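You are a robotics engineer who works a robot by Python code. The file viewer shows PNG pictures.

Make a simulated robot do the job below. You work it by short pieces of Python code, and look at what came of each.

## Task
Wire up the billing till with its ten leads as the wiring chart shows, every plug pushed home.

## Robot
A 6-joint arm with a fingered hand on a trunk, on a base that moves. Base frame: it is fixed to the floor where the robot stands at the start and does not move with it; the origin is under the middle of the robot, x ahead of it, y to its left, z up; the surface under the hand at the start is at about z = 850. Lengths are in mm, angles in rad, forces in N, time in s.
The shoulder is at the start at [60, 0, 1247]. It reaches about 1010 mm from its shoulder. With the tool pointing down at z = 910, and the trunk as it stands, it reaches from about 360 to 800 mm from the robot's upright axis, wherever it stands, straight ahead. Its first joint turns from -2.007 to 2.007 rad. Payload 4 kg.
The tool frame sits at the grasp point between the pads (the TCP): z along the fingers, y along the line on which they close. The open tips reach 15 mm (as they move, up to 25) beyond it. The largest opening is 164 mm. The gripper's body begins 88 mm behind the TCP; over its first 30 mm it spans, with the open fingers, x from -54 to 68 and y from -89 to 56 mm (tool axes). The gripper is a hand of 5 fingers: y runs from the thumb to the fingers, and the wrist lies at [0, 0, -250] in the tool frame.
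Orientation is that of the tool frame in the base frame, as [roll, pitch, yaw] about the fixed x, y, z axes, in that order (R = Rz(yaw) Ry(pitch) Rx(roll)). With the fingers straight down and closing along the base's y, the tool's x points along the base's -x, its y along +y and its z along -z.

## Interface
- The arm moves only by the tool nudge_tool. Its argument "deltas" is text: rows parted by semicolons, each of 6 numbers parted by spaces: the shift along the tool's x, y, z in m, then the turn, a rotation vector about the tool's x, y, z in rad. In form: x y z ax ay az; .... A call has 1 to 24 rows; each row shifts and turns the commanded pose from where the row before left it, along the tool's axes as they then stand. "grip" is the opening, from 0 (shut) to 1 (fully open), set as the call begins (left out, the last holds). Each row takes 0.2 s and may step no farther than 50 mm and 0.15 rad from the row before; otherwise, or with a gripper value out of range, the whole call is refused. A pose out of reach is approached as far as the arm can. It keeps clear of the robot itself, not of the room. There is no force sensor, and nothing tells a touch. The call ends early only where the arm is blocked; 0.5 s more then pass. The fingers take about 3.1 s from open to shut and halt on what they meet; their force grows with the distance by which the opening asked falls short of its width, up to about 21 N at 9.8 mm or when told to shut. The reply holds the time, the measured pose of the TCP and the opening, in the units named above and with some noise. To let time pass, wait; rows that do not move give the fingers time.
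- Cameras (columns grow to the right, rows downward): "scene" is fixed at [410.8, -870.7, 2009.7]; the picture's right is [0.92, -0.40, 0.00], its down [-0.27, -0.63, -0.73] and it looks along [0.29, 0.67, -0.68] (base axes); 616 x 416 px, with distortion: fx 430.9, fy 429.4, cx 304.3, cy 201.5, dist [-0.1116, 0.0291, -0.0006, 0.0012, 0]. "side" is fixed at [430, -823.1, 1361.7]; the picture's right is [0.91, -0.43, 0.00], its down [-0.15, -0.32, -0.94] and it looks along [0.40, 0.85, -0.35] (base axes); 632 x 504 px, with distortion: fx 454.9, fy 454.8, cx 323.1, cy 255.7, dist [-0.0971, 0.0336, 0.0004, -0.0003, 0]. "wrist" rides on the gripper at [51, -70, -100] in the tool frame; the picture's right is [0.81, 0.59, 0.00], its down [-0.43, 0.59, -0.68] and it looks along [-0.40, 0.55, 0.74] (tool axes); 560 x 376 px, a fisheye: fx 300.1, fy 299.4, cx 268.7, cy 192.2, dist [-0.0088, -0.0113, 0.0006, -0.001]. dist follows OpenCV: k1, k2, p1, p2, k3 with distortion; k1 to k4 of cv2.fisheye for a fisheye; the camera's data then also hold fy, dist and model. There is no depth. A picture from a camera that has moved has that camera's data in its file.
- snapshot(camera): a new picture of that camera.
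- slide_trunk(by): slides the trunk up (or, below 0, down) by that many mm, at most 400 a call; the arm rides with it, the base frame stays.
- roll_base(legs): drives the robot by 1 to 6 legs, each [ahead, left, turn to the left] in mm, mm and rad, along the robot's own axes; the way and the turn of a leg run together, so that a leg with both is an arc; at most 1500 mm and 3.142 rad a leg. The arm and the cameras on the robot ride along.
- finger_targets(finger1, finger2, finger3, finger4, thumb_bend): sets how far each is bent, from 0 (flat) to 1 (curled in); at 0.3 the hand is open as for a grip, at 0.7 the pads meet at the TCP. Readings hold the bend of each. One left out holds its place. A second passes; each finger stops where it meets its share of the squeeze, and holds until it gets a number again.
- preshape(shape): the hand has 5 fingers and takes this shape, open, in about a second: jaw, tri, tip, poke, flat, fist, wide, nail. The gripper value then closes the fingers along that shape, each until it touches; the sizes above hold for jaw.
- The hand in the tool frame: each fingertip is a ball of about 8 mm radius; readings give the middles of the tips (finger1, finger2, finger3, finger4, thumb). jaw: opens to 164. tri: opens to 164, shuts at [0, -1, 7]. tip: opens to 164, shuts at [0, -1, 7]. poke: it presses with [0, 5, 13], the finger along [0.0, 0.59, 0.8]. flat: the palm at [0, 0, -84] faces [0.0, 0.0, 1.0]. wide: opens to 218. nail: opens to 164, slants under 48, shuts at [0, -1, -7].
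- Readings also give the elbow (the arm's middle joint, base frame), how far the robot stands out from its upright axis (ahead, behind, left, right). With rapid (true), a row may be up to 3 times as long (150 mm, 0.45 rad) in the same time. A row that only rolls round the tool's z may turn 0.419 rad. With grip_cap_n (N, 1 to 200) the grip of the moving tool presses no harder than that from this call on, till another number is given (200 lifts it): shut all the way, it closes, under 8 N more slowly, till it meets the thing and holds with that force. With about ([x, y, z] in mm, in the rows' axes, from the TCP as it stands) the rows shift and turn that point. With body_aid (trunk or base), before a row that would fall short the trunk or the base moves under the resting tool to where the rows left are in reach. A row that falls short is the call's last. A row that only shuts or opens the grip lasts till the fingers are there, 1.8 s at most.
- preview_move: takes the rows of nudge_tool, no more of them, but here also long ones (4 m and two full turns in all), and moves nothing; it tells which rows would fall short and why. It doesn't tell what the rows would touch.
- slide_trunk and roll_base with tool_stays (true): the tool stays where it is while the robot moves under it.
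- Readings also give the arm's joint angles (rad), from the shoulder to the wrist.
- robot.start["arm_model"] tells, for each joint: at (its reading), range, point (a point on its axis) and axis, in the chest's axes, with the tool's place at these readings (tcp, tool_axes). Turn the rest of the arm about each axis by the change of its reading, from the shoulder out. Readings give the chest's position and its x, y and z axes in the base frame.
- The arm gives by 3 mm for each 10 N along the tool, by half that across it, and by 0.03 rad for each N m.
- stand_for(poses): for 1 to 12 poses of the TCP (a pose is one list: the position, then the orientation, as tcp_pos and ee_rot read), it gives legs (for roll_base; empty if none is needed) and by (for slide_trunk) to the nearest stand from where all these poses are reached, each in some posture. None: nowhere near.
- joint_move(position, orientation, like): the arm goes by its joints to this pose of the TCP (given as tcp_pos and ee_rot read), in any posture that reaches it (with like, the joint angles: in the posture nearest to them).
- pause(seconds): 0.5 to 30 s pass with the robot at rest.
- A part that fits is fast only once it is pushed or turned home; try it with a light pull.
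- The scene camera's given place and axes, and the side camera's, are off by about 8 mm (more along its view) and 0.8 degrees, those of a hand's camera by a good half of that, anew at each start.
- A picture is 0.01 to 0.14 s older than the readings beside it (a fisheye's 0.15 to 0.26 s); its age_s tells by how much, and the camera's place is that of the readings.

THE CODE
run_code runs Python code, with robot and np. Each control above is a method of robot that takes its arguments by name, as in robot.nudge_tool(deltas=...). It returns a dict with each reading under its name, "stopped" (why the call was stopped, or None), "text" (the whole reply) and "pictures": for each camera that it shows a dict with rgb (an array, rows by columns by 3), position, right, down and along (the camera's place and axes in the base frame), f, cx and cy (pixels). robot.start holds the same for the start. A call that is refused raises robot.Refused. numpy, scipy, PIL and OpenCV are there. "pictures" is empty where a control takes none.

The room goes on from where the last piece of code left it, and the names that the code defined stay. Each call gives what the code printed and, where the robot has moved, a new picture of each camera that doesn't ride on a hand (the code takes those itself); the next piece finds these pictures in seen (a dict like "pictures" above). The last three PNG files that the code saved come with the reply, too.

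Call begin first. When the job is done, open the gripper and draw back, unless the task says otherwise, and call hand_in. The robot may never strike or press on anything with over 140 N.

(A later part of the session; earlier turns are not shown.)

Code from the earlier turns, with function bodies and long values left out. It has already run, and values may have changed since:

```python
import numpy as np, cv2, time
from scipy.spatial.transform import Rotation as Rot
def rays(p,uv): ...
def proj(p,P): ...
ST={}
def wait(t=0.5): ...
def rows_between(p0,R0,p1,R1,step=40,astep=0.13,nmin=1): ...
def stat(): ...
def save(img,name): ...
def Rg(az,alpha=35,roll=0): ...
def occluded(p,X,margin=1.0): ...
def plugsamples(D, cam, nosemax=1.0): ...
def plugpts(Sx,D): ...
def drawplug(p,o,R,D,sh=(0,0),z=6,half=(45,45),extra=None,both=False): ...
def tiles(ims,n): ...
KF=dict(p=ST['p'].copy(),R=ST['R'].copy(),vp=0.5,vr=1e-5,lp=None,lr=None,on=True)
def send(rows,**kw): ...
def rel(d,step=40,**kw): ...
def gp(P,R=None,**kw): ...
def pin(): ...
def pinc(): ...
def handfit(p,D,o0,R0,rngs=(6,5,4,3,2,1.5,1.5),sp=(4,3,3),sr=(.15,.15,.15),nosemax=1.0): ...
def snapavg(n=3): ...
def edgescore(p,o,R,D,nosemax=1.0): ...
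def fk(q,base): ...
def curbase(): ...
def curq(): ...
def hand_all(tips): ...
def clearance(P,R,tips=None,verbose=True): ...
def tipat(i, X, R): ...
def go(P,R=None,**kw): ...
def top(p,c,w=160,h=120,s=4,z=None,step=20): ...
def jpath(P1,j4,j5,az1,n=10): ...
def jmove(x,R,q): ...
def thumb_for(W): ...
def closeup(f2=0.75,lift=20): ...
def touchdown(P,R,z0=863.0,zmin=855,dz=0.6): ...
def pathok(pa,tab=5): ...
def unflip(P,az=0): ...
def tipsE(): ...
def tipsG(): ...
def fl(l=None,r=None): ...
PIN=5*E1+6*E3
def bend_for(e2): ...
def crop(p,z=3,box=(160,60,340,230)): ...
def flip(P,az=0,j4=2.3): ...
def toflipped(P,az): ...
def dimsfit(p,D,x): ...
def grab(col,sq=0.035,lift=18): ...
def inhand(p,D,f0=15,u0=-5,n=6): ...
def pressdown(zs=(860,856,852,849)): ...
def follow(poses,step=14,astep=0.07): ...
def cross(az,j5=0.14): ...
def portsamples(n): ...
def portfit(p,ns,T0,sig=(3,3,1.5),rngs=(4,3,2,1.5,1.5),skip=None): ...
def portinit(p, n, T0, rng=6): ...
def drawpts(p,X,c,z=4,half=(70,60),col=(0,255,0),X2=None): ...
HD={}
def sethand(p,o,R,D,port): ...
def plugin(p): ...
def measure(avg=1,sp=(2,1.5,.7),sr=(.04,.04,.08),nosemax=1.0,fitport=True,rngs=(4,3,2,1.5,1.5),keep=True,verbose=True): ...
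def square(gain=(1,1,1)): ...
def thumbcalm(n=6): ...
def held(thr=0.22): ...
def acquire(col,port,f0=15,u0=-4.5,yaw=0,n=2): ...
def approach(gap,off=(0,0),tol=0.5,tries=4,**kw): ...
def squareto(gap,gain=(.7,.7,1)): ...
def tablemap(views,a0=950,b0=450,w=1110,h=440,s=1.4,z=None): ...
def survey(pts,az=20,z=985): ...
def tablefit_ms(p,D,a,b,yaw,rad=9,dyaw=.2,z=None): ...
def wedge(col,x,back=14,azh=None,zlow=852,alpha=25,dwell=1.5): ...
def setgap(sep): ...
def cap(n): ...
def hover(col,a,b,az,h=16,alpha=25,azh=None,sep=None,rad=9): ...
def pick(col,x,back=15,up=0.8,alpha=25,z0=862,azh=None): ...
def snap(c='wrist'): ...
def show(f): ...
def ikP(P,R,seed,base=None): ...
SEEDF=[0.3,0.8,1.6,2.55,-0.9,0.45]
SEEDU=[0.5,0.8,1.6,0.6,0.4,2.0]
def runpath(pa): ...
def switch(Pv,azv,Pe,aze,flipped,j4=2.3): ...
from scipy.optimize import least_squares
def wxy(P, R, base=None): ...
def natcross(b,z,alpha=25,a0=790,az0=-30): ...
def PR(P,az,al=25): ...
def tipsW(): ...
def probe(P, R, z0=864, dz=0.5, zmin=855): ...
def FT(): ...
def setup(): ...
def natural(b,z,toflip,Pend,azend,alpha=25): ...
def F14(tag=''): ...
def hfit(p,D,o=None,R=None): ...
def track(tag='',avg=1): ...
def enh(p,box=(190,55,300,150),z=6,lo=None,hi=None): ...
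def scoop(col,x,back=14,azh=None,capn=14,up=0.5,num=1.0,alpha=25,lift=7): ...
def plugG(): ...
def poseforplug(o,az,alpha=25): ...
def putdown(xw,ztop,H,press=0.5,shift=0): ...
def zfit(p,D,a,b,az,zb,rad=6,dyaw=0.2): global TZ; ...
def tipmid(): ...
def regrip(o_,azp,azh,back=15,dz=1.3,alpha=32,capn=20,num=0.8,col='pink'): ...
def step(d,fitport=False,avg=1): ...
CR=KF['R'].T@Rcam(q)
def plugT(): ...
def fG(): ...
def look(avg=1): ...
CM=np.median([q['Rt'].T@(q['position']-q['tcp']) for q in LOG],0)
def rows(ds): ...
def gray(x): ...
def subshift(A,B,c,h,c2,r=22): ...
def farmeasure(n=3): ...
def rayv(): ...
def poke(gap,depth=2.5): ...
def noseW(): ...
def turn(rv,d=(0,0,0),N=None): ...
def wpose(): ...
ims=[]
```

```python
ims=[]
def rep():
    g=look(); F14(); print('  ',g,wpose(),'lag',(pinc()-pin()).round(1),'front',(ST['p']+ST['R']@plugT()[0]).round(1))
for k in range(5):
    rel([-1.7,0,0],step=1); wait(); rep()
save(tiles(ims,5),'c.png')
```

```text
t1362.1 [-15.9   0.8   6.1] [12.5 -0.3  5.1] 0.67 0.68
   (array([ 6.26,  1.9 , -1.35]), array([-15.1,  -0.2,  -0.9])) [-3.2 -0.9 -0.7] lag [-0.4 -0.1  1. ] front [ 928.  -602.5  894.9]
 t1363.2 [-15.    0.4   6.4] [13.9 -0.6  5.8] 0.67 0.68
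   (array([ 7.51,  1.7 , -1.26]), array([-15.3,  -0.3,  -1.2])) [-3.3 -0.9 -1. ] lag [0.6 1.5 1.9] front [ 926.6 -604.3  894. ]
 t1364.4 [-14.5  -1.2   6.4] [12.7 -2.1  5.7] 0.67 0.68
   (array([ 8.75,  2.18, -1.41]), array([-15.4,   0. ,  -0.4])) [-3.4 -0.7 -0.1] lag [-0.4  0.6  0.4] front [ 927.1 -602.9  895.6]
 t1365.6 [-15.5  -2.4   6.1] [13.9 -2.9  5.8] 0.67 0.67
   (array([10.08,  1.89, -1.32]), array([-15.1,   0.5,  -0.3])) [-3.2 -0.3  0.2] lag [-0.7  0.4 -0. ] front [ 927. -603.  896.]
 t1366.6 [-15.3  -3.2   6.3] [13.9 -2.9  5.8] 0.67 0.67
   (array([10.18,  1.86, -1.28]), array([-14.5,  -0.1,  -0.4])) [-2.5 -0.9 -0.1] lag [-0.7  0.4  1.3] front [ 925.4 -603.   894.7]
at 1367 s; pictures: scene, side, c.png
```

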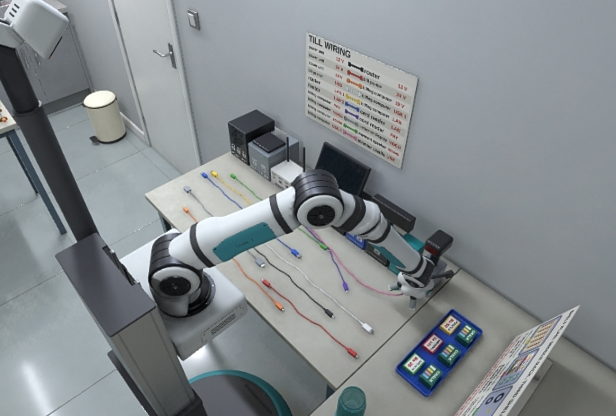

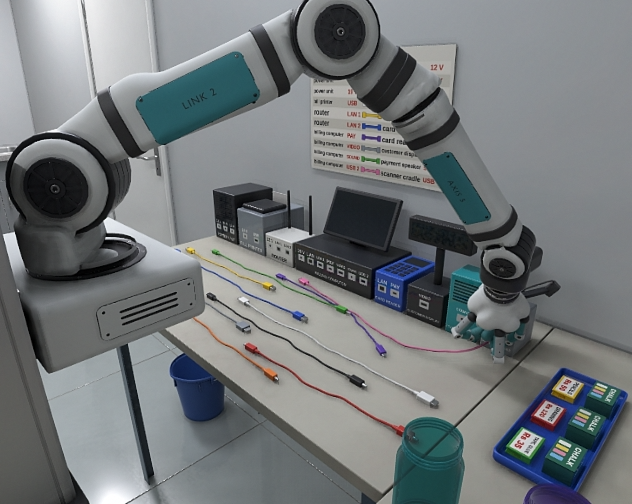

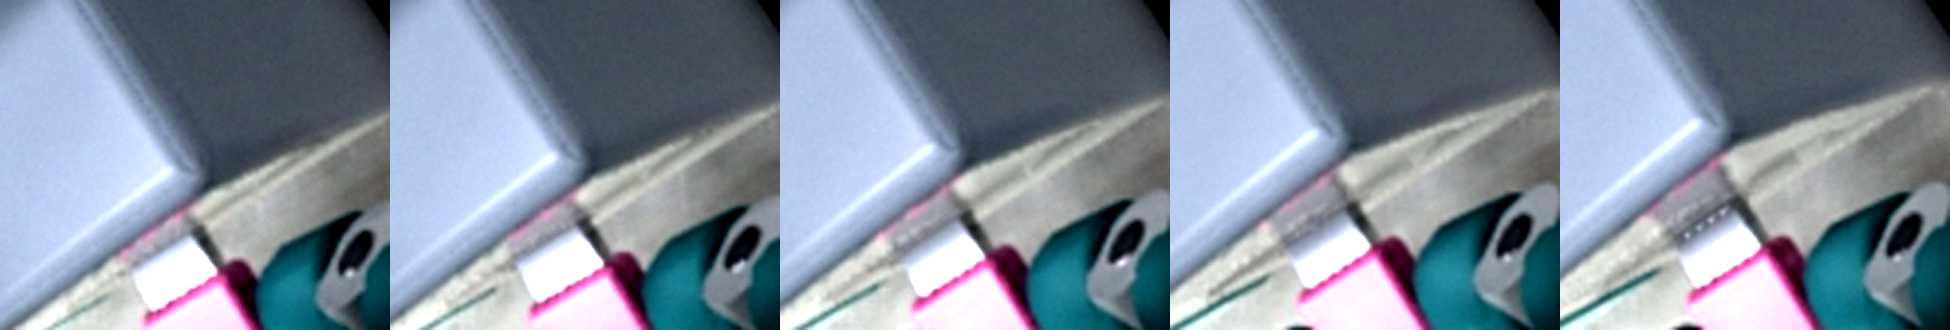

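```python
ims=[]
rel([2.5,0,0],step=1); wait(); rep()
cap(200); wait(); rep()
fl(0.85,0.85); wait(1); rep(); print(ST['r']['text'][-700:])
save(tiles(ims,3),'c.png')
```

```text
t1367.9 [-14.   -2.5   5.8] [13.9 -1.5  5.4] 0.67 0.67
   (array([ 9.07,  1.54, -1.15]), array([-13.5,   0.6,  -1.2])) [-1.5 -0.  -0.7] lag [-0.9 -0.3  0.1] front [ 927.  -602.7  895.9]
 t1368.7 [-14.   -2.5   5.8] [13.9 -1.5  5.4] 0.67 0.67
   (array([ 8.98,  1.49, -1.18]), array([-13.5,   0.2,  -1.3])) [-1.6 -0.4 -0.9] lag [-1.  -0.2  0.1] front [ 927.1 -602.8  895.9]
 t1370.6 [-14.4  -0.7   6.6] [14.3 -0.9  5.2] 0.68 0.68
   (array([ 8.36,  1.54, -1.02]), array([-12.7,   2. ,  -1.3])) [-0.7  1.4 -0.6] lag [ 2.6 -0.3  0.1] front [ 922.8 -602.6  896.1]
time: 1370.6
tcp_pos: [1056.1, -272.0, 899.7]
ee_rot: [-2.684, 0.208, -1.225]
grip_width: 41.0
shape: fingers
bend: [0.68, 0.75, 0.75, 0.68, 1.0]
fingertips: [[14.3, -0.9, 5.2], [15.4, 22.5, -31.4], [-16.5, 21.5, -32.6], [-14.4, -0.7, 6.6], [-0.4, 26.3, -39.9]]
joint angles: [0.614, 1.0, 0.0, 1.471, 0.869, 0.553, 1.866]
elbow: [694.1, -282.5, 1412.3]
trunk travel left (down, up): [-783.0, 207.0]
robot x, y, heading: [331.8, -215.9, 0.362]
stands out: [693.0, 316.0, 308.0, 405.0]
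chest position: [334.7, -221.3, 1254.8]
chest axes: [[0.9354, 0.3536, -0.0018], [-0.3536, 0.9354, 0.0006], [0.0019, 0.0001, 1.0]]
at 1371 s; pictures: scene, side, c.png
```

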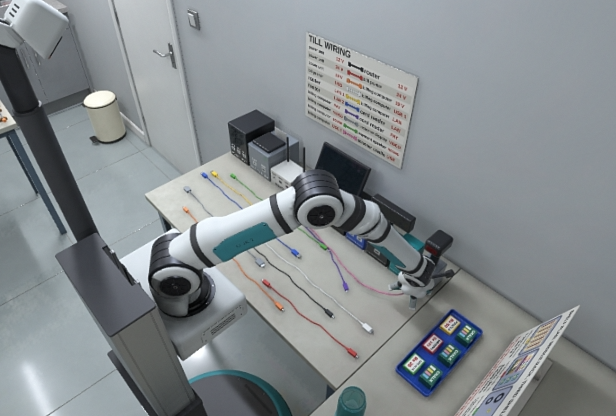

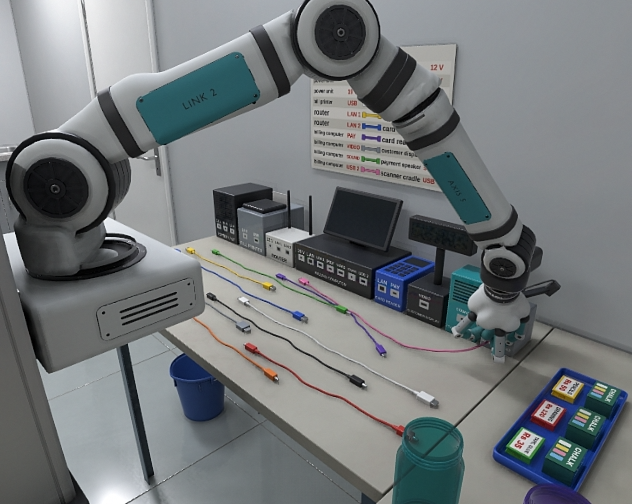

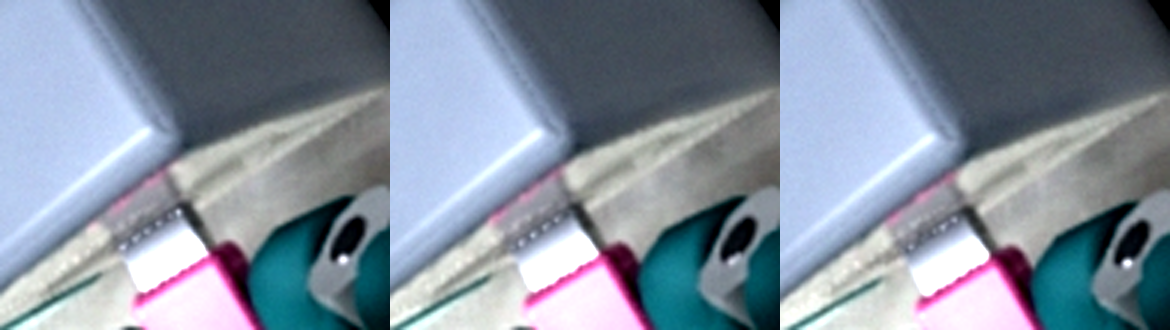

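```python
REF={}
def kfview(p):
    q=dict(p); Rc=KF['R']@CR; q.update(position=KF['p']+KF['R']@CM,right=Rc[:,0],down=Rc[:,1],along=Rc[:,2]); return q
def setref(uv,z):
    p=kfview(snapavg(3)); d=rays(p,np.array([uv],float))[0]
    REF.update(im=p['rgb'].astype(np.float32),uv=np.array(uv),X=p['position']+d*(z-p['position'][2])/d[2],z=z,off=np.zeros(3))
def nosepos(avg=1):
    look(avg); p=kfview(HD['p'])
    uv=proj(p,REF['X']-REF['off'])[0]
    m,s=subshift(REF['im'],p['rgb'].astype(np.float32),REF['uv'],12,uv.round().astype(int),r=12)
    d=rays(p,m[None])[0]; Y=p['position']+d*(REF['z']-p['position'][2])/d[2]
    REF['off']=REF['X']-Y
    return noseW()+REF['off'],s
rel([-3,0,0],step=2); wait()
setref((246,96),932); ims=[]
N0,s=nosepos(); f0=fG()[0][0]; print(N0,s,f0,wpose())
save(REF['im'][40:170,180:330].astype(np.uint8).repeat(4,0).repeat(4,1),'r.png')
res=[]
P0=KF['p'].copy()
def pokeat(db,dz,adv=6):
    rel(P0+[-1,db,dz]-KF['p'],step=2); rel([1,0,0]); wait(); Na,_=nosepos(); fa=fG()[0][0]
    rel([adv,0,0],step=1.5); wait(); Nb,s=nosepos(); fb=fG()[0][0]
    print('db %.1f dz %.1f'%(db,dz),'free',Na.round(2),'in',Nb.round(2),'back %.2f'%(fa-fb),'s %.2f'%s,wpose())
    res.append((db,dz,Na,Nb,fa-fb))
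    if fa-fb>0.6: rel([-adv,0,0],step=2)
    return fa-fb
for db,dz in ((0,0),(1,0),(-1,0),(0,1),(0,-1)):
    if pokeat(db,dz)<=0.6: break
save(tiles(ims[2::2],3),'c.png')
```

```text
[ 931.25 -602.96  896.89] 0.9918581 8.47 [-0.5 -1.1  0.3]
db 0.0 dz 0.0 free [ 931.32 -603.24  897.34] in [ 936.78 -603.35  897.02] back -0.57 s 0.95 [-1.5 -0.9 -1.1]
at 1376 s; pictures: scene, side, r.png, c.png
```

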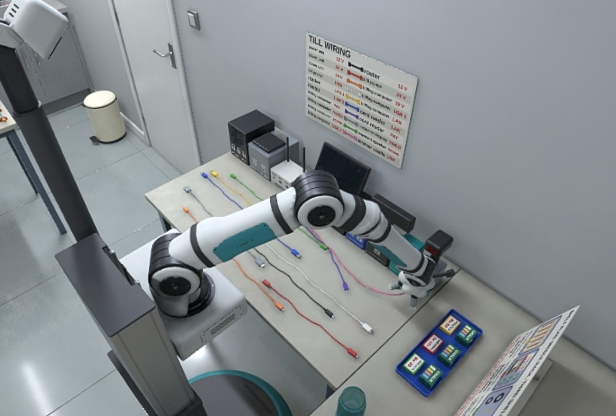

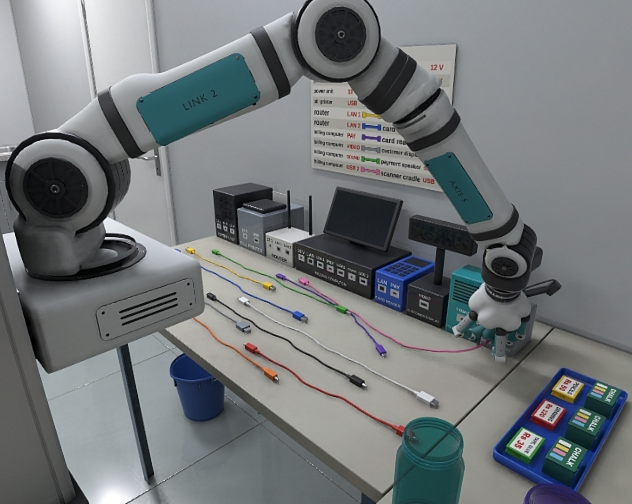

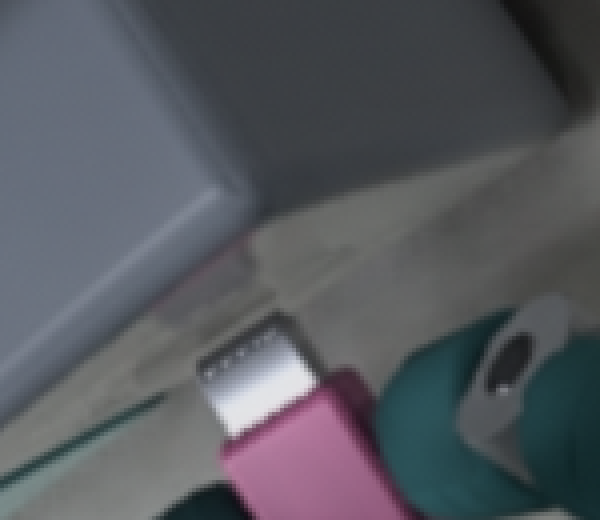

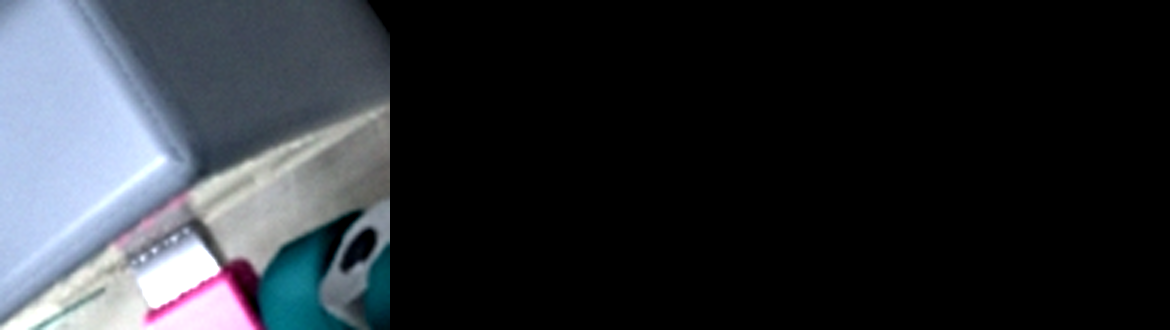

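```python
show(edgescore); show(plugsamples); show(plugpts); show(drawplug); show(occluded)
def look(avg=1,fs=(-3,-1.5,0,1.5,3),nosemax=0.4):
    p=snapavg(avg) if avg>1 else snap(); o0,R0=plugin(p); best=None
    for df in fs:
        o,R=handfit(p,HD['D'],o0+R0[:,0]*df,R0,rngs=(3,2,1.5,1.5),sp=(2,1.5,0.5),sr=(0.03,0.03,0.06),nosemax=nosemax)[:2]
        sc=edgescore(p,o,R,HD['D'])
        if best is None or sc>best[0]: best=(sc,o,R)
    sc,o,R=best; sethand(p,o,R,HD['D'],HD['port']); HD.update(p=p,o=o,R=R,score=sc)
    ims.append(enh(p,box=(190,60,320,170),z=3)); return fG()
ims=[]
print(look(),HD['score']); save(drawplug(HD['p'],HD['o'],HD['R'],HD['D'],z=5,half=(45,45)),'m.png'); print(nosepos())
```

```text
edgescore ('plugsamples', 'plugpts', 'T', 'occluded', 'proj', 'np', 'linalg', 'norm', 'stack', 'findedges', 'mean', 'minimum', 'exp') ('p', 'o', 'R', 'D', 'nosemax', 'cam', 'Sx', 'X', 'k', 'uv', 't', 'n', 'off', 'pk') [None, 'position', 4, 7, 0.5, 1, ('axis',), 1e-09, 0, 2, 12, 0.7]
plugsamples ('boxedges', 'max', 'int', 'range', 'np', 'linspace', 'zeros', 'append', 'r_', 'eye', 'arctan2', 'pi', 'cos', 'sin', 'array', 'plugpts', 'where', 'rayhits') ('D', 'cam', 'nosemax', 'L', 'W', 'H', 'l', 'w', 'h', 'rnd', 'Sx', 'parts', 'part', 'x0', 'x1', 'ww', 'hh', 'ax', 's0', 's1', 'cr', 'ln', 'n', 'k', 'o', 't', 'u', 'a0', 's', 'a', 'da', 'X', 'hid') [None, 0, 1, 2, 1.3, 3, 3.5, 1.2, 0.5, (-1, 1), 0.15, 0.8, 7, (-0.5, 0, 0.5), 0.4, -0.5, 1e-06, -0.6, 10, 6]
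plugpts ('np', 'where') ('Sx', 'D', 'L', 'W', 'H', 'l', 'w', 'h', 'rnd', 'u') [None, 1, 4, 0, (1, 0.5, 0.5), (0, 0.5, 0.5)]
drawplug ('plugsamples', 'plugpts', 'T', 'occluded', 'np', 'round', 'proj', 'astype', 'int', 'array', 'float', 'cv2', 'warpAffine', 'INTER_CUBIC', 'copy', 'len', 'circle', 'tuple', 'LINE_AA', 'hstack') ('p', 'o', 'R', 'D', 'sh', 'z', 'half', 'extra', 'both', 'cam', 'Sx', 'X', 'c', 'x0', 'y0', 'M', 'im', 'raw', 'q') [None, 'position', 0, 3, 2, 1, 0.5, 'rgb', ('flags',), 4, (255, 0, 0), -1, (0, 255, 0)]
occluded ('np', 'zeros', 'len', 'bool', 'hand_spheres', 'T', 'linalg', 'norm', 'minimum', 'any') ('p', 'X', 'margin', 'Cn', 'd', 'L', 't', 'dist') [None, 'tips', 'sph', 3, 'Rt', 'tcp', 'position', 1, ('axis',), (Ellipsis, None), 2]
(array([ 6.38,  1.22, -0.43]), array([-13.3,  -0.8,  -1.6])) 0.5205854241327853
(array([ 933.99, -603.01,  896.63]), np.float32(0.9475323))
at 1376 s; pictures: m.png
```

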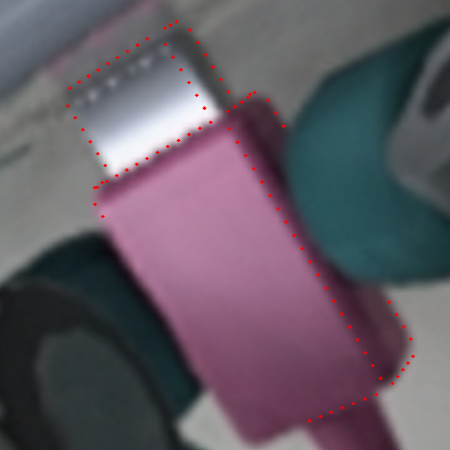

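```python
rel([-6,0,0],step=2); wait(); print(look())
res=[]; ims=[]
def pokeat(db,dz,adv=5):
    rel(P0+[-1,db,dz]-KF['p'],step=2); rel([1,0,0]); wait(); Na,_=nosepos(); fa=fG()[0][0]
    rel([adv,0,0],step=1.5); wait(); Nb,s=nosepos(); fb=fG()[0][0]
    print('db %.1f dz %.1f'%(db,dz),'free',Na.round(2),'in',Nb.round(2),'back %.2f'%(fa-fb),'s %.2f'%s,wpose())
    res.append((db,dz,Na,Nb,fa-fb))
    if fa-fb>0.45: rel([-adv,0,0],step=2)
    return fa-fb
for dz,db in ((-1,0),(-1,1),(0,1),(1,0),(1,-1),(0,-1),(-1,-1),(-2,1),(2,-1)):
    if pokeat(db,dz)<=0.45: break
save(tiles(ims[1::2],3),'c.png')
```

```text
(array([ 8.12,  1.7 , -0.65]), array([-12.8,  -1.2,  -0. ]))
db 0.0 dz -1.0 free [ 930.48 -602.63  895.88] in [ 934.16 -602.4   895.63] back 0.84 s 0.94 [-0.1 -0.7 -0.1]
db 1.0 dz -1.0 free [ 930.78 -602.02  895.75] in [ 933.91 -602.24  895.69] back 0.80 s 0.95 [-0.3 -1.4  0.8]
db 1.0 dz 0.0 free [ 930.24 -601.67  896.84] in [ 932.87 -602.22  896.82] back 0.99 s 0.93 [ 0.5 -1.8  1.5]
db 0.0 dz 1.0 free [ 929.81 -602.53  897.92] in [ 933.02 -602.12  897.9 ] back 0.53 s 0.90 [ 1.1 -1.9  1. ]
db -1.0 dz 1.0 free [ 929.51 -603.72  897.99] in [ 932.85 -603.35  898.08] back 0.76 s 0.96 [ 1.6 -2.6  2.3]
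db -1.0 dz 0.0 free [ 928.91 -603.54  897.03] in [ 933.   -602.73  897.04] back 0.58 s 0.95 [ 0.7 -2.6  1.7]
db -1.0 dz -1.0 free [ 929.43 -602.9   896.04] in [ 933.24 -602.05  896.09] back 0.62 s 0.96 [ 0.8 -2.8  2.4]
db 1.0 dz -2.0 free [ 929.09 -600.98  895.11] in [ 933.22 -601.28  895.16] back 0.11 s 0.97 [ 1.3 -2.9  2. ]
at 1409 s; pictures: scene, side, c.png
```

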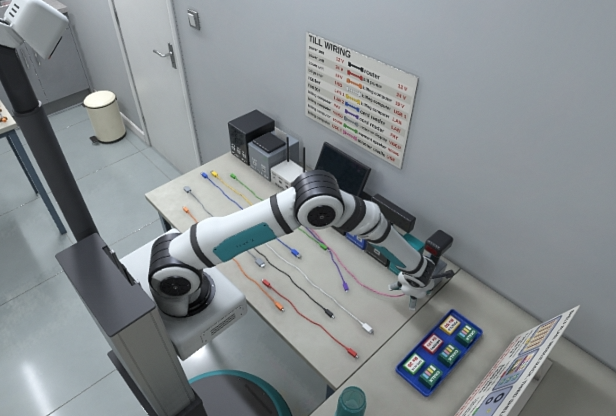

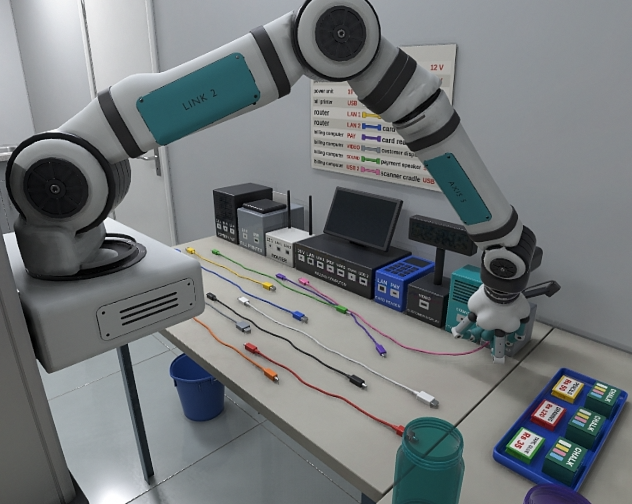

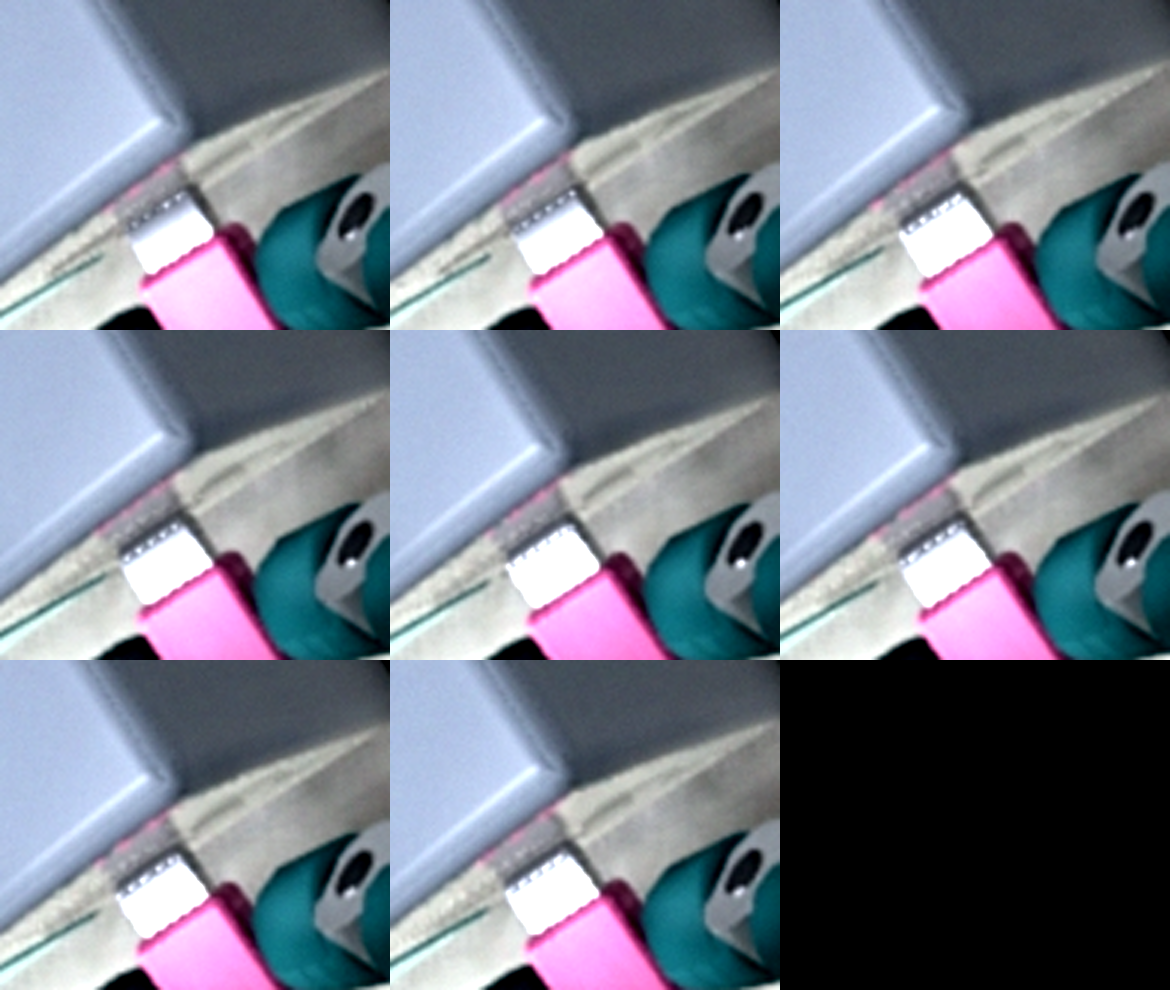

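```python
ims=[]
rel([-4,0,0],step=2); wait(); N,s=nosepos(); print(N,wpose())
turn([-1.5,1.5,-2]); wait(); N,s=nosepos(); print(N,wpose())
tgt=np.array([930.5,-602.8,895.3])
rel(tgt-N-[1,0,0],step=2); rel([1,0,0]); wait(); N,s=nosepos(); print(N,wpose())
rel([0.5,tgt[1]-N[1],tgt[2]-N[2]]); wait(); N,s=nosepos(); f0=fG()[0][0]; print(N,wpose(),f0)
ims=[]
for k in range(7):
    rel([2.5 if k==0 else 1.3,0,0],step=1.3); wait(); N,s=nosepos(); g=fG(); F14('   ')
    print('nose',N.round(2),'back %.2f'%(f0-g[0][0]),'s %.2f'%s,wpose(),'off',REF['off'].round(2))
    if f0-g[0][0]>4.5 or N[0]>937: break
save(tiles(ims,4),'c.png')
```

```text
[ 929.64 -601.86  895.15] [ 1.4 -2.5  1.5]
[ 930.22 -601.49  895.16] [-0.2 -1.1 -0.4]
[ 930.75 -602.77  895.28] [-0.1 -1.1 -0.5]
[ 931.62 -601.9   895.36] [-0.3 -1.5 -0.3] 7.97
    t1415.1 [-14.1  -1.5   4.4] [13.6 -0.5  4.6] 0.68 0.68
nose [ 933.09 -602.19  895.36] back 0.29 s 0.91 [-0.3 -1.8 -0.1] off [-1.5   0.35  0.  ]
    t1416.1 [-13.7   0.4   5.5] [13.6 -0.5  4.6] 0.68 0.68
nose [ 933.22 -601.73  895.19] back 1.12 s 0.90 [-0.  -1.7 -0.4] off [-1.84  0.99  0.  ]
    t1417.2 [-13.7   0.4   5.5] [13.8  0.1  4.5] 0.68 0.68
nose [ 933.13 -601.97  895.2 ] back 1.71 s 0.89 [ 0.4 -2.2  0.4] off [-2.63  0.45  0.  ]
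    t1418.0 [-14.9   1.6   4.3] [13.8  0.1  4.5] 0.69 0.68
nose [ 933.31 -602.07  895.2 ] back 2.32 s 0.91 [ 0.7 -2.9  1.6] off [-3.14  0.01  0.  ]
    t1418.9 [-14.9   1.6   4.3] [13.8  0.1  4.5] 0.69 0.68
nose [ 933.28 -601.76  895.17] back 2.85 s 0.92 [ 0.7 -3.2  3. ] off [-3.93 -0.22  0.  ]
    t1420.1 [-13.    2.1   4. ] [13.7  1.   4.9] 0.69 0.68
nose [ 933.38 -601.57  895.16] back 3.87 s 0.91 [ 0.8 -4.1  4.4] off [-4.1  -0.57  0.  ]
    t1421.2 [-10.6   1.8   3.2] [11.4 -0.8  3.9] 0.71 0.7
nose [ 933.49 -601.62  895.  ] back 7.23 s 0.83 [ 1.2 -4.9  3.4] off [-1.92 -0.29  0.  ]
at 1421 s; pictures: scene, side, c.png
```

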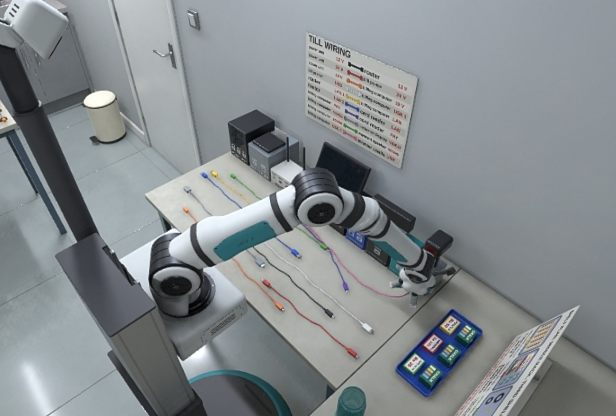

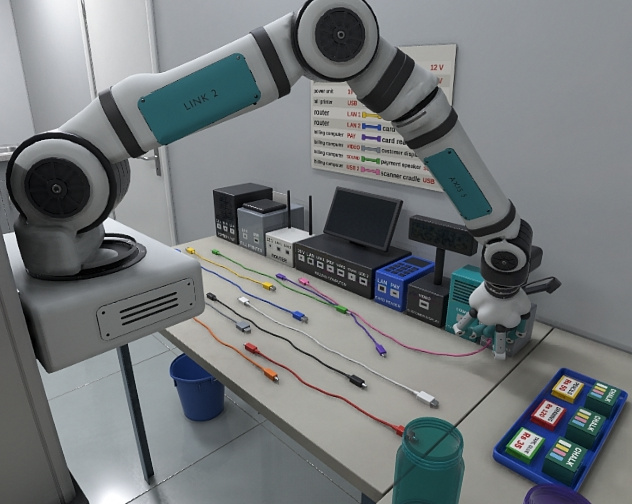

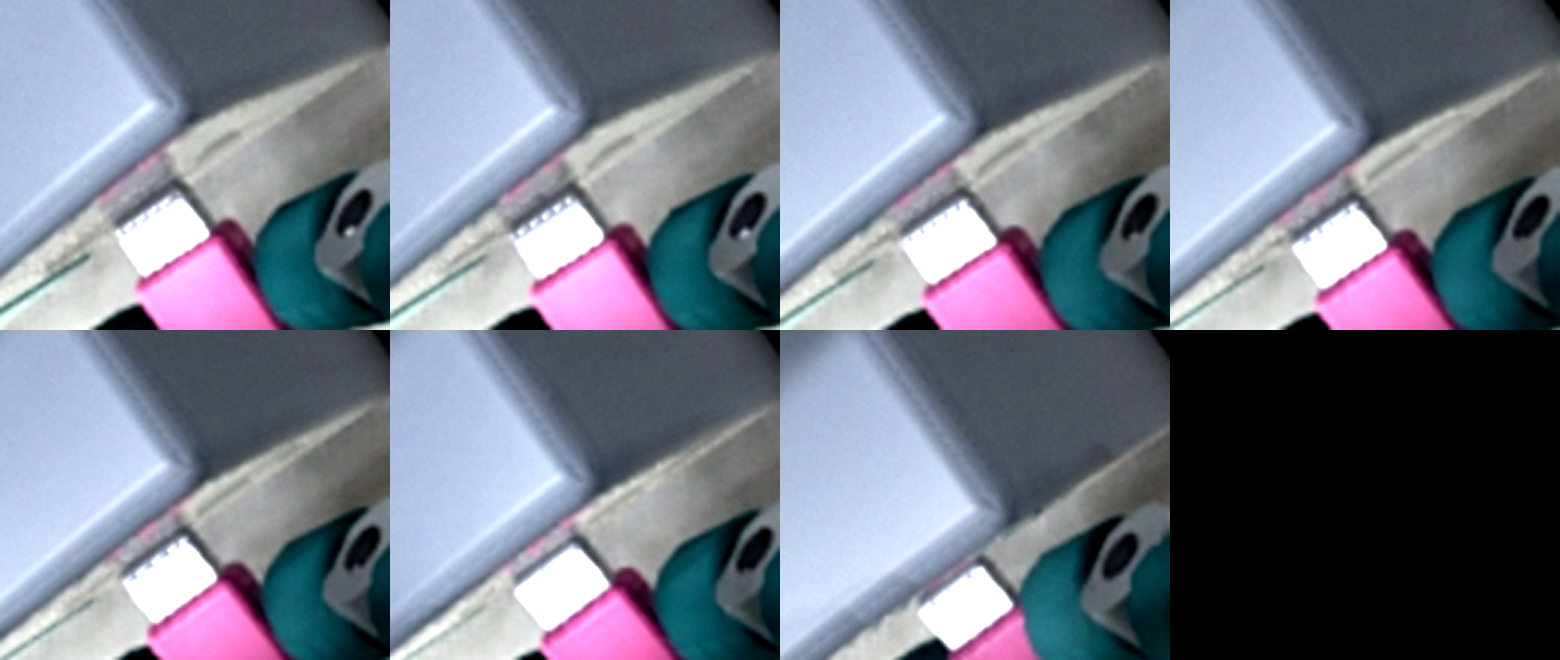

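```python
p=snap(); save(crop(p,4,(180,70,340,230)),'c.png'); print(fG()); F14(); save(p['rgb'],'w.png')
```

```text
(array([ 0.74,  2.46, -1.5 ]), array([-9.3, -4.5,  6. ]))
 t1421.2 [-10.6   1.8   3.2] [11.4 -0.8  3.9] 0.71 0.7
at 1422 s; pictures: c.png, w.png
```

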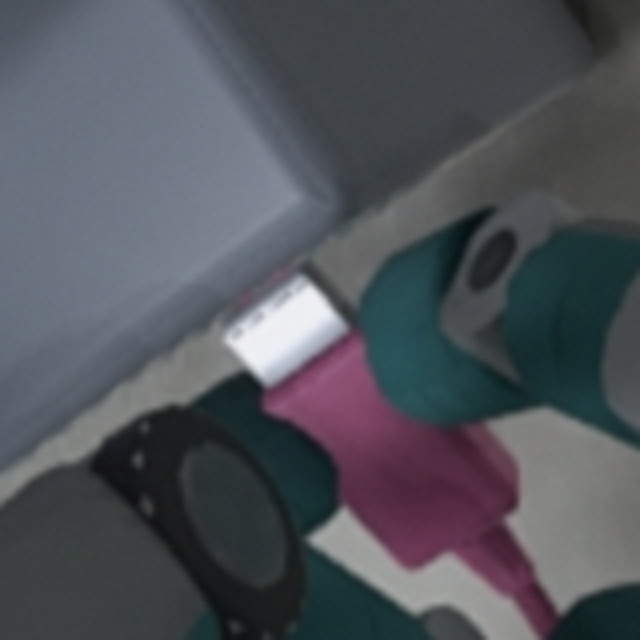

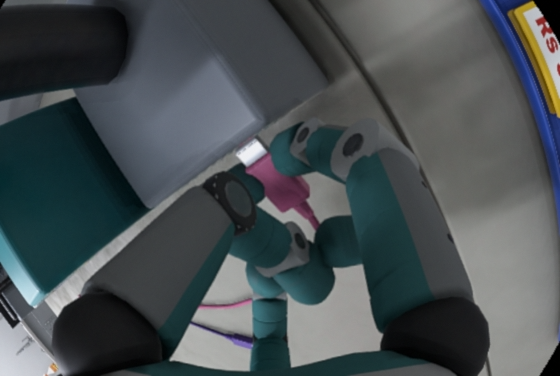

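```python
rel([-8,0,-3],step=3); rel([-14,0,-22],step=8); wait(); F14(); p1=snap()
KF['on']=True
gp(np.array([850.,-600,868]),Rg(-5,24,0),step=9,astep=0.05); wait(); F14(); p2=snap(); stat()
save(tiles([p1['rgb'],p2['rgb']],2),'w.png')
```

```text
t1424.2 [-10.6   0.8   3.8] [11.1 -2.7  4.2] 0.7 0.7
 t1426.6 [-10.6   0.8   3.8] [11.1 -2.7  4.2] 0.7 0.7
t 1426.6 p [ 843.69 -600.38  872.7 ] z [ 0.4  -0.03 -0.91] y [-0.91  0.08 -0.4 ] q [0.583, 0.897, 0.0, 1.772, 1.1, 0.209, 1.614] base [ 242.02 -313.26    0.03] chest 1253.8
at 1427 s; pictures: scene, side, w.png
```

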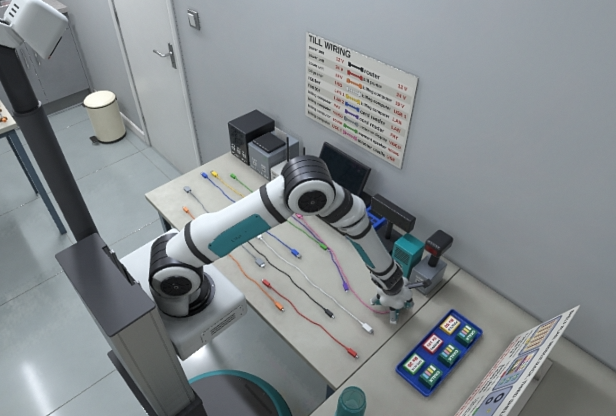

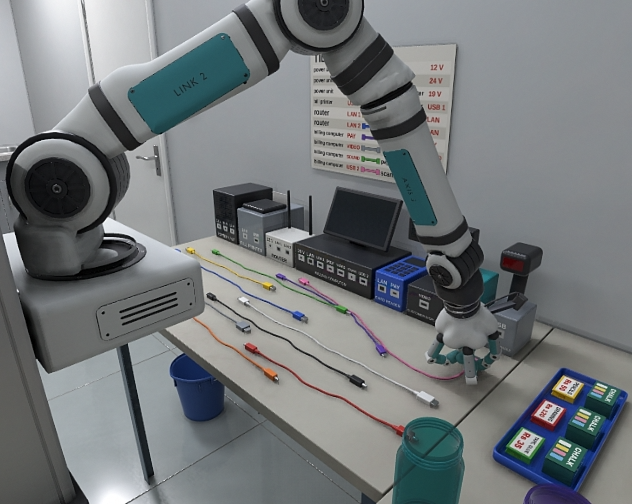

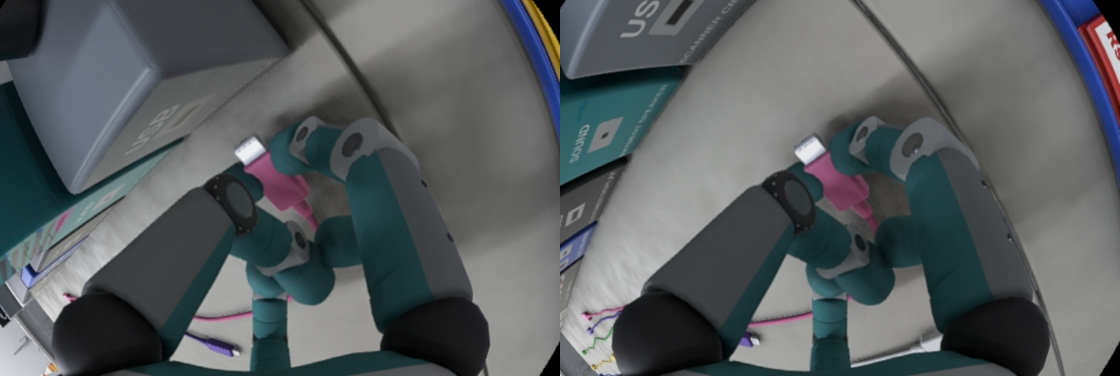

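```python
gp(np.array([835.,-598,864]),Rg(-12,24,0),step=4,astep=0.05); wait()
cap(14); setgap(40); wait(); F14()
rel([0,0,25],step=8)
go(np.array([800.,-560,975]),Rg(10,25,0))
views=[]
for P in ((800,-560),(790,-420),(790,-300)):
    R=Rg(25,25,0); print(ikP((*P,985),R,SEEDU))
    go(np.array([*P,985.]),R); wait(); views.append(snap())
stat()
save(tablemap(views,a0=950,b0=0,w=700,h=400,s=2),'t.png')
```

```text
gap 0.64 [  6.1 -19.7   6.2   6.   19.3   6.9]
 t1431.8 [-19.7  -6.1   6.2] [19.3 -6.   6.9] 0.64 0.64
[0.66 0.6  1.93 0.81 0.54 1.38]
[0.41 0.46 2.19 1.06 0.36 1.34]
[0.11 0.42 2.28 1.28 0.22 1.39]
t 1440.0 p [ 784.64 -303.7   988.3 ] z [ 0.39  0.18 -0.91] y [-0.82 -0.39 -0.42] q [0.105, 0.415, 0.0, 2.276, 1.288, 0.222, 1.384] base [ 242.02 -313.26    0.03] chest 1256.3
at 1440 s; pictures: scene, side, t.png
```

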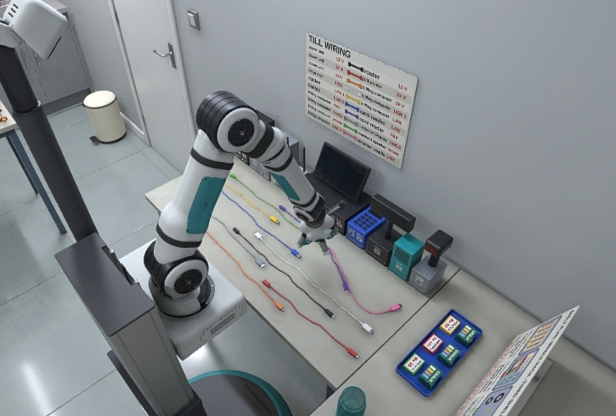

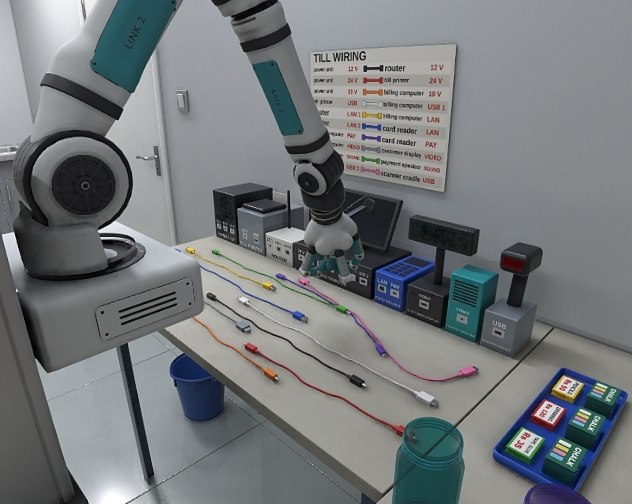

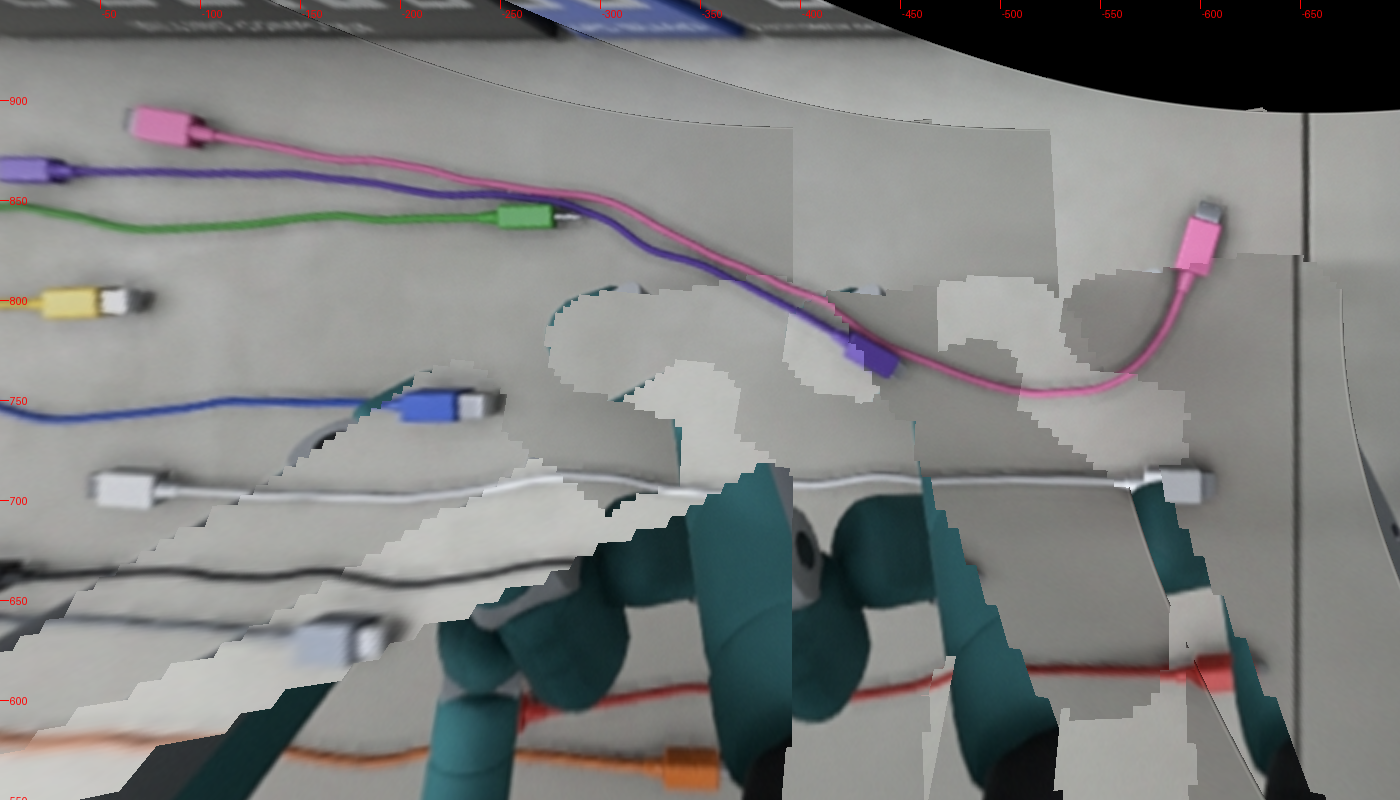

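```python
def xing(P):
    P=np.array(P,float); base=curbase()
    def f(v):
        x,R=fk(np.array([v[0],v[1],v[2],np.pi/2,0,v[3]]),base)[:2]
        return np.r_[(x+R@PIN-P)/100,Rot.from_matrix(R@Rg(v[4],v[5],0).T).as_rotvec()]
    az0=np.degrees(np.arctan2(P[1]-base[1],P[0]-base[0]))
    s=least_squares(f,[-np.radians(az0),0.7,1.9,1.57,az0,20]); return s.x[4],s.x[5]
def planeaz(P):
    b=curbase(); return np.degrees(np.arctan2(P[1]-b[1],P[0]-b[0]-60))
def crossat(P,step=20):
    # change the wrist posture at P
    azc,al=xing(P); s=1 if curq()[4]>0 else -1
    d=np.degrees(0.14/2); w=max(11,np.degrees(0.09/np.sin(np.radians(max(al,8)))))
    print('cross at',np.round(P),'az %.1f alpha %.1f'%(azc,al))
    for a_ in (azc+s*w,azc-s*w):
        if clearance(P,Rg(a_,al,0),verbose=False)<5: raise RuntimeError('clear')
    follow([PR(P,azc+s*w,al)],step=step,astep=0.09)
    follow([PR(P,azc+s*d,al)],astep=0.09); follow([PR(P,azc-s*d,al)],astep=0.148); follow([PR(P,azc-s*w,al)],astep=0.09)
    wait(); print(curq())
for P in ((800,-300,950),(830,-300,950),(820,-480,910),(850,-500,910)): print(P,xing(P))
for az in (-90,):
    print(ikP((840,-262,864),Rg(az,25,0),SEEDF),clearance(np.array((842,-262,864.)),Rg(az,25,0)))
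print(ikP((915,-521,896),Rg(0,28,0),SEEDU),clearance(np.array((920,-521,896.)),Rg(0,28,0)))
```

```text
(800, -300, 950) (np.float64(1.6815832835118991), np.float64(22.30286890746829))
(830, -300, 950) (np.float64(1.5820928382362032), np.float64(24.044947116279825))
(820, -480, 910) (np.float64(-17.62929485518619), np.float64(22.27904627723131))
(850, -500, 910) (np.float64(-18.6237615077318), np.float64(24.56897265681013))
clear [(32.6, 'comp', 'f4'), (43.9, 'cr', 'f4'), (115.7, 'mon', 'f4')] table f1,f2,f3,f4,th,cam [  3.1   9.2  10.3   3.8  26.2 125.2]
[-0.27  1.    1.59  2.53 -0.79  2.35] 32.6
clear [(-0.9, 'schead', 'cam'), (7.7, 'spk', 'f1'), (14.4, 'sc', 'f1')] table f1,f2,f3,f4,th,cam [ 35.2  38.7  39.8  35.8  56.6 157.9]
[0.43 0.88 1.74 1.23 0.19 1.56] -0.9
at 1440 s; pictures: none, as the robot has not moved
```

```python
crossat(np.array([800,-300,960.]))
go(np.array([830,-255,915.]),Rg(-90,25,0))
p,xg,im=hover('green',842,-277,-90,h=20)
save(im,'m.png'); save(top(p,(840,-265),120,100,5),'t.png'); stat()
```

```text
cross at [ 800. -300.  960.] az 1.7 alpha 23.1
[-0.07  0.48  2.24  1.75 -0.11  1.67]
gap 0.659 [  6.4 -18.1   6.2   5.8  16.4   5.9]
plug [ 843.18 -276.31] -90.07865776781162 score 0.45
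t 1453.7 p [ 835.39 -242.41  882.8 ] z [-0.   -0.42 -0.91] y [-0.    0.91 -0.42] q [-0.298, 0.948, 0.0, 1.614, 2.56, -0.812, 2.346] base [ 242.02 -313.26    0.03] chest 1254.4
at 1454 s; pictures: scene, side, m.png, t.png
```

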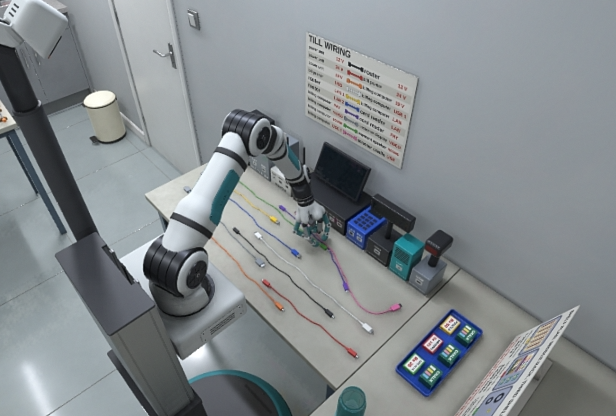

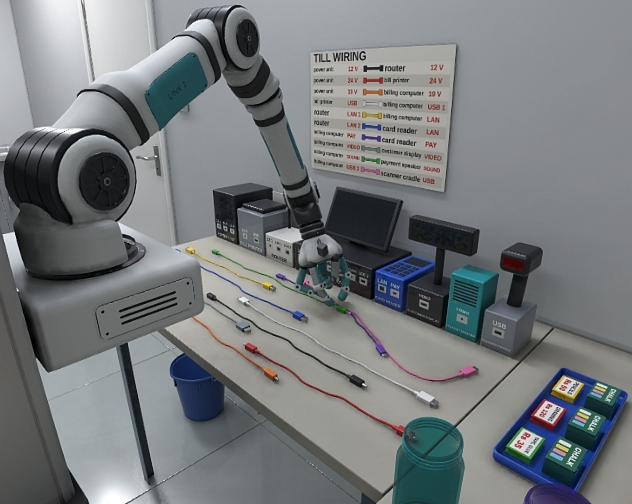

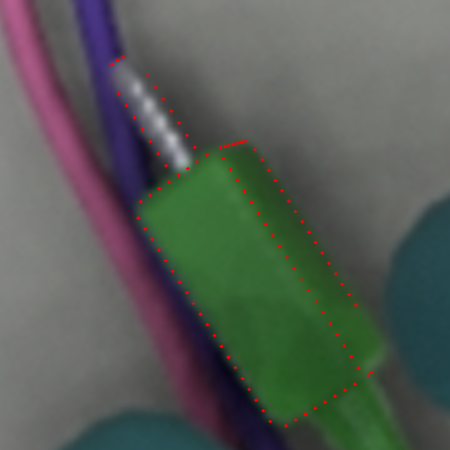

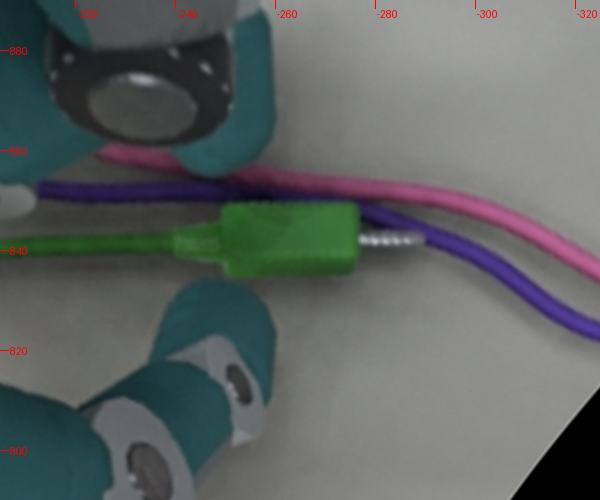

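```python
setgap(40)
R=Rg(-90,22,0)
P=tipat(3,np.array([861.,-262,865.2]),R); print(P,clearance(P,R))
go(P+[0,0,14],R,fix=1); gp(P,R,step=4); wait()
rel([-13,0,0],step=2.5); rel([-5,0,-3.5],step=2.5); rel([-18,0,0],step=3); rel([3,0,18],step=8); wait()
p,xg,im=hover('green',812,-276,-92,h=18,rad=12)
save(im,'m.png'); save(top(p,(820,-265),160,120,4),'t.png')
```

```text
gap 0.64 [  5.8 -18.5   6.8   5.6  18.8   5.9]
clear [(33.6, 'comp', 'f4'), (44.1, 'cr', 'f4'), (116.7, 'mon', 'f4')] table f1,f2,f3,f4,th,cam [  5.5  13.3  14.5   4.7  28.3 125.9]
[ 842.5  -260.96  865.64] 33.6
gap 0.659 [  4.9 -17.3   7.2   6.1  16.8   5.8]
plug [ 811.31 -272.9 ] -99.53981959753058 score 0.34
at 1469 s; pictures: scene, side, m.png, t.png
```

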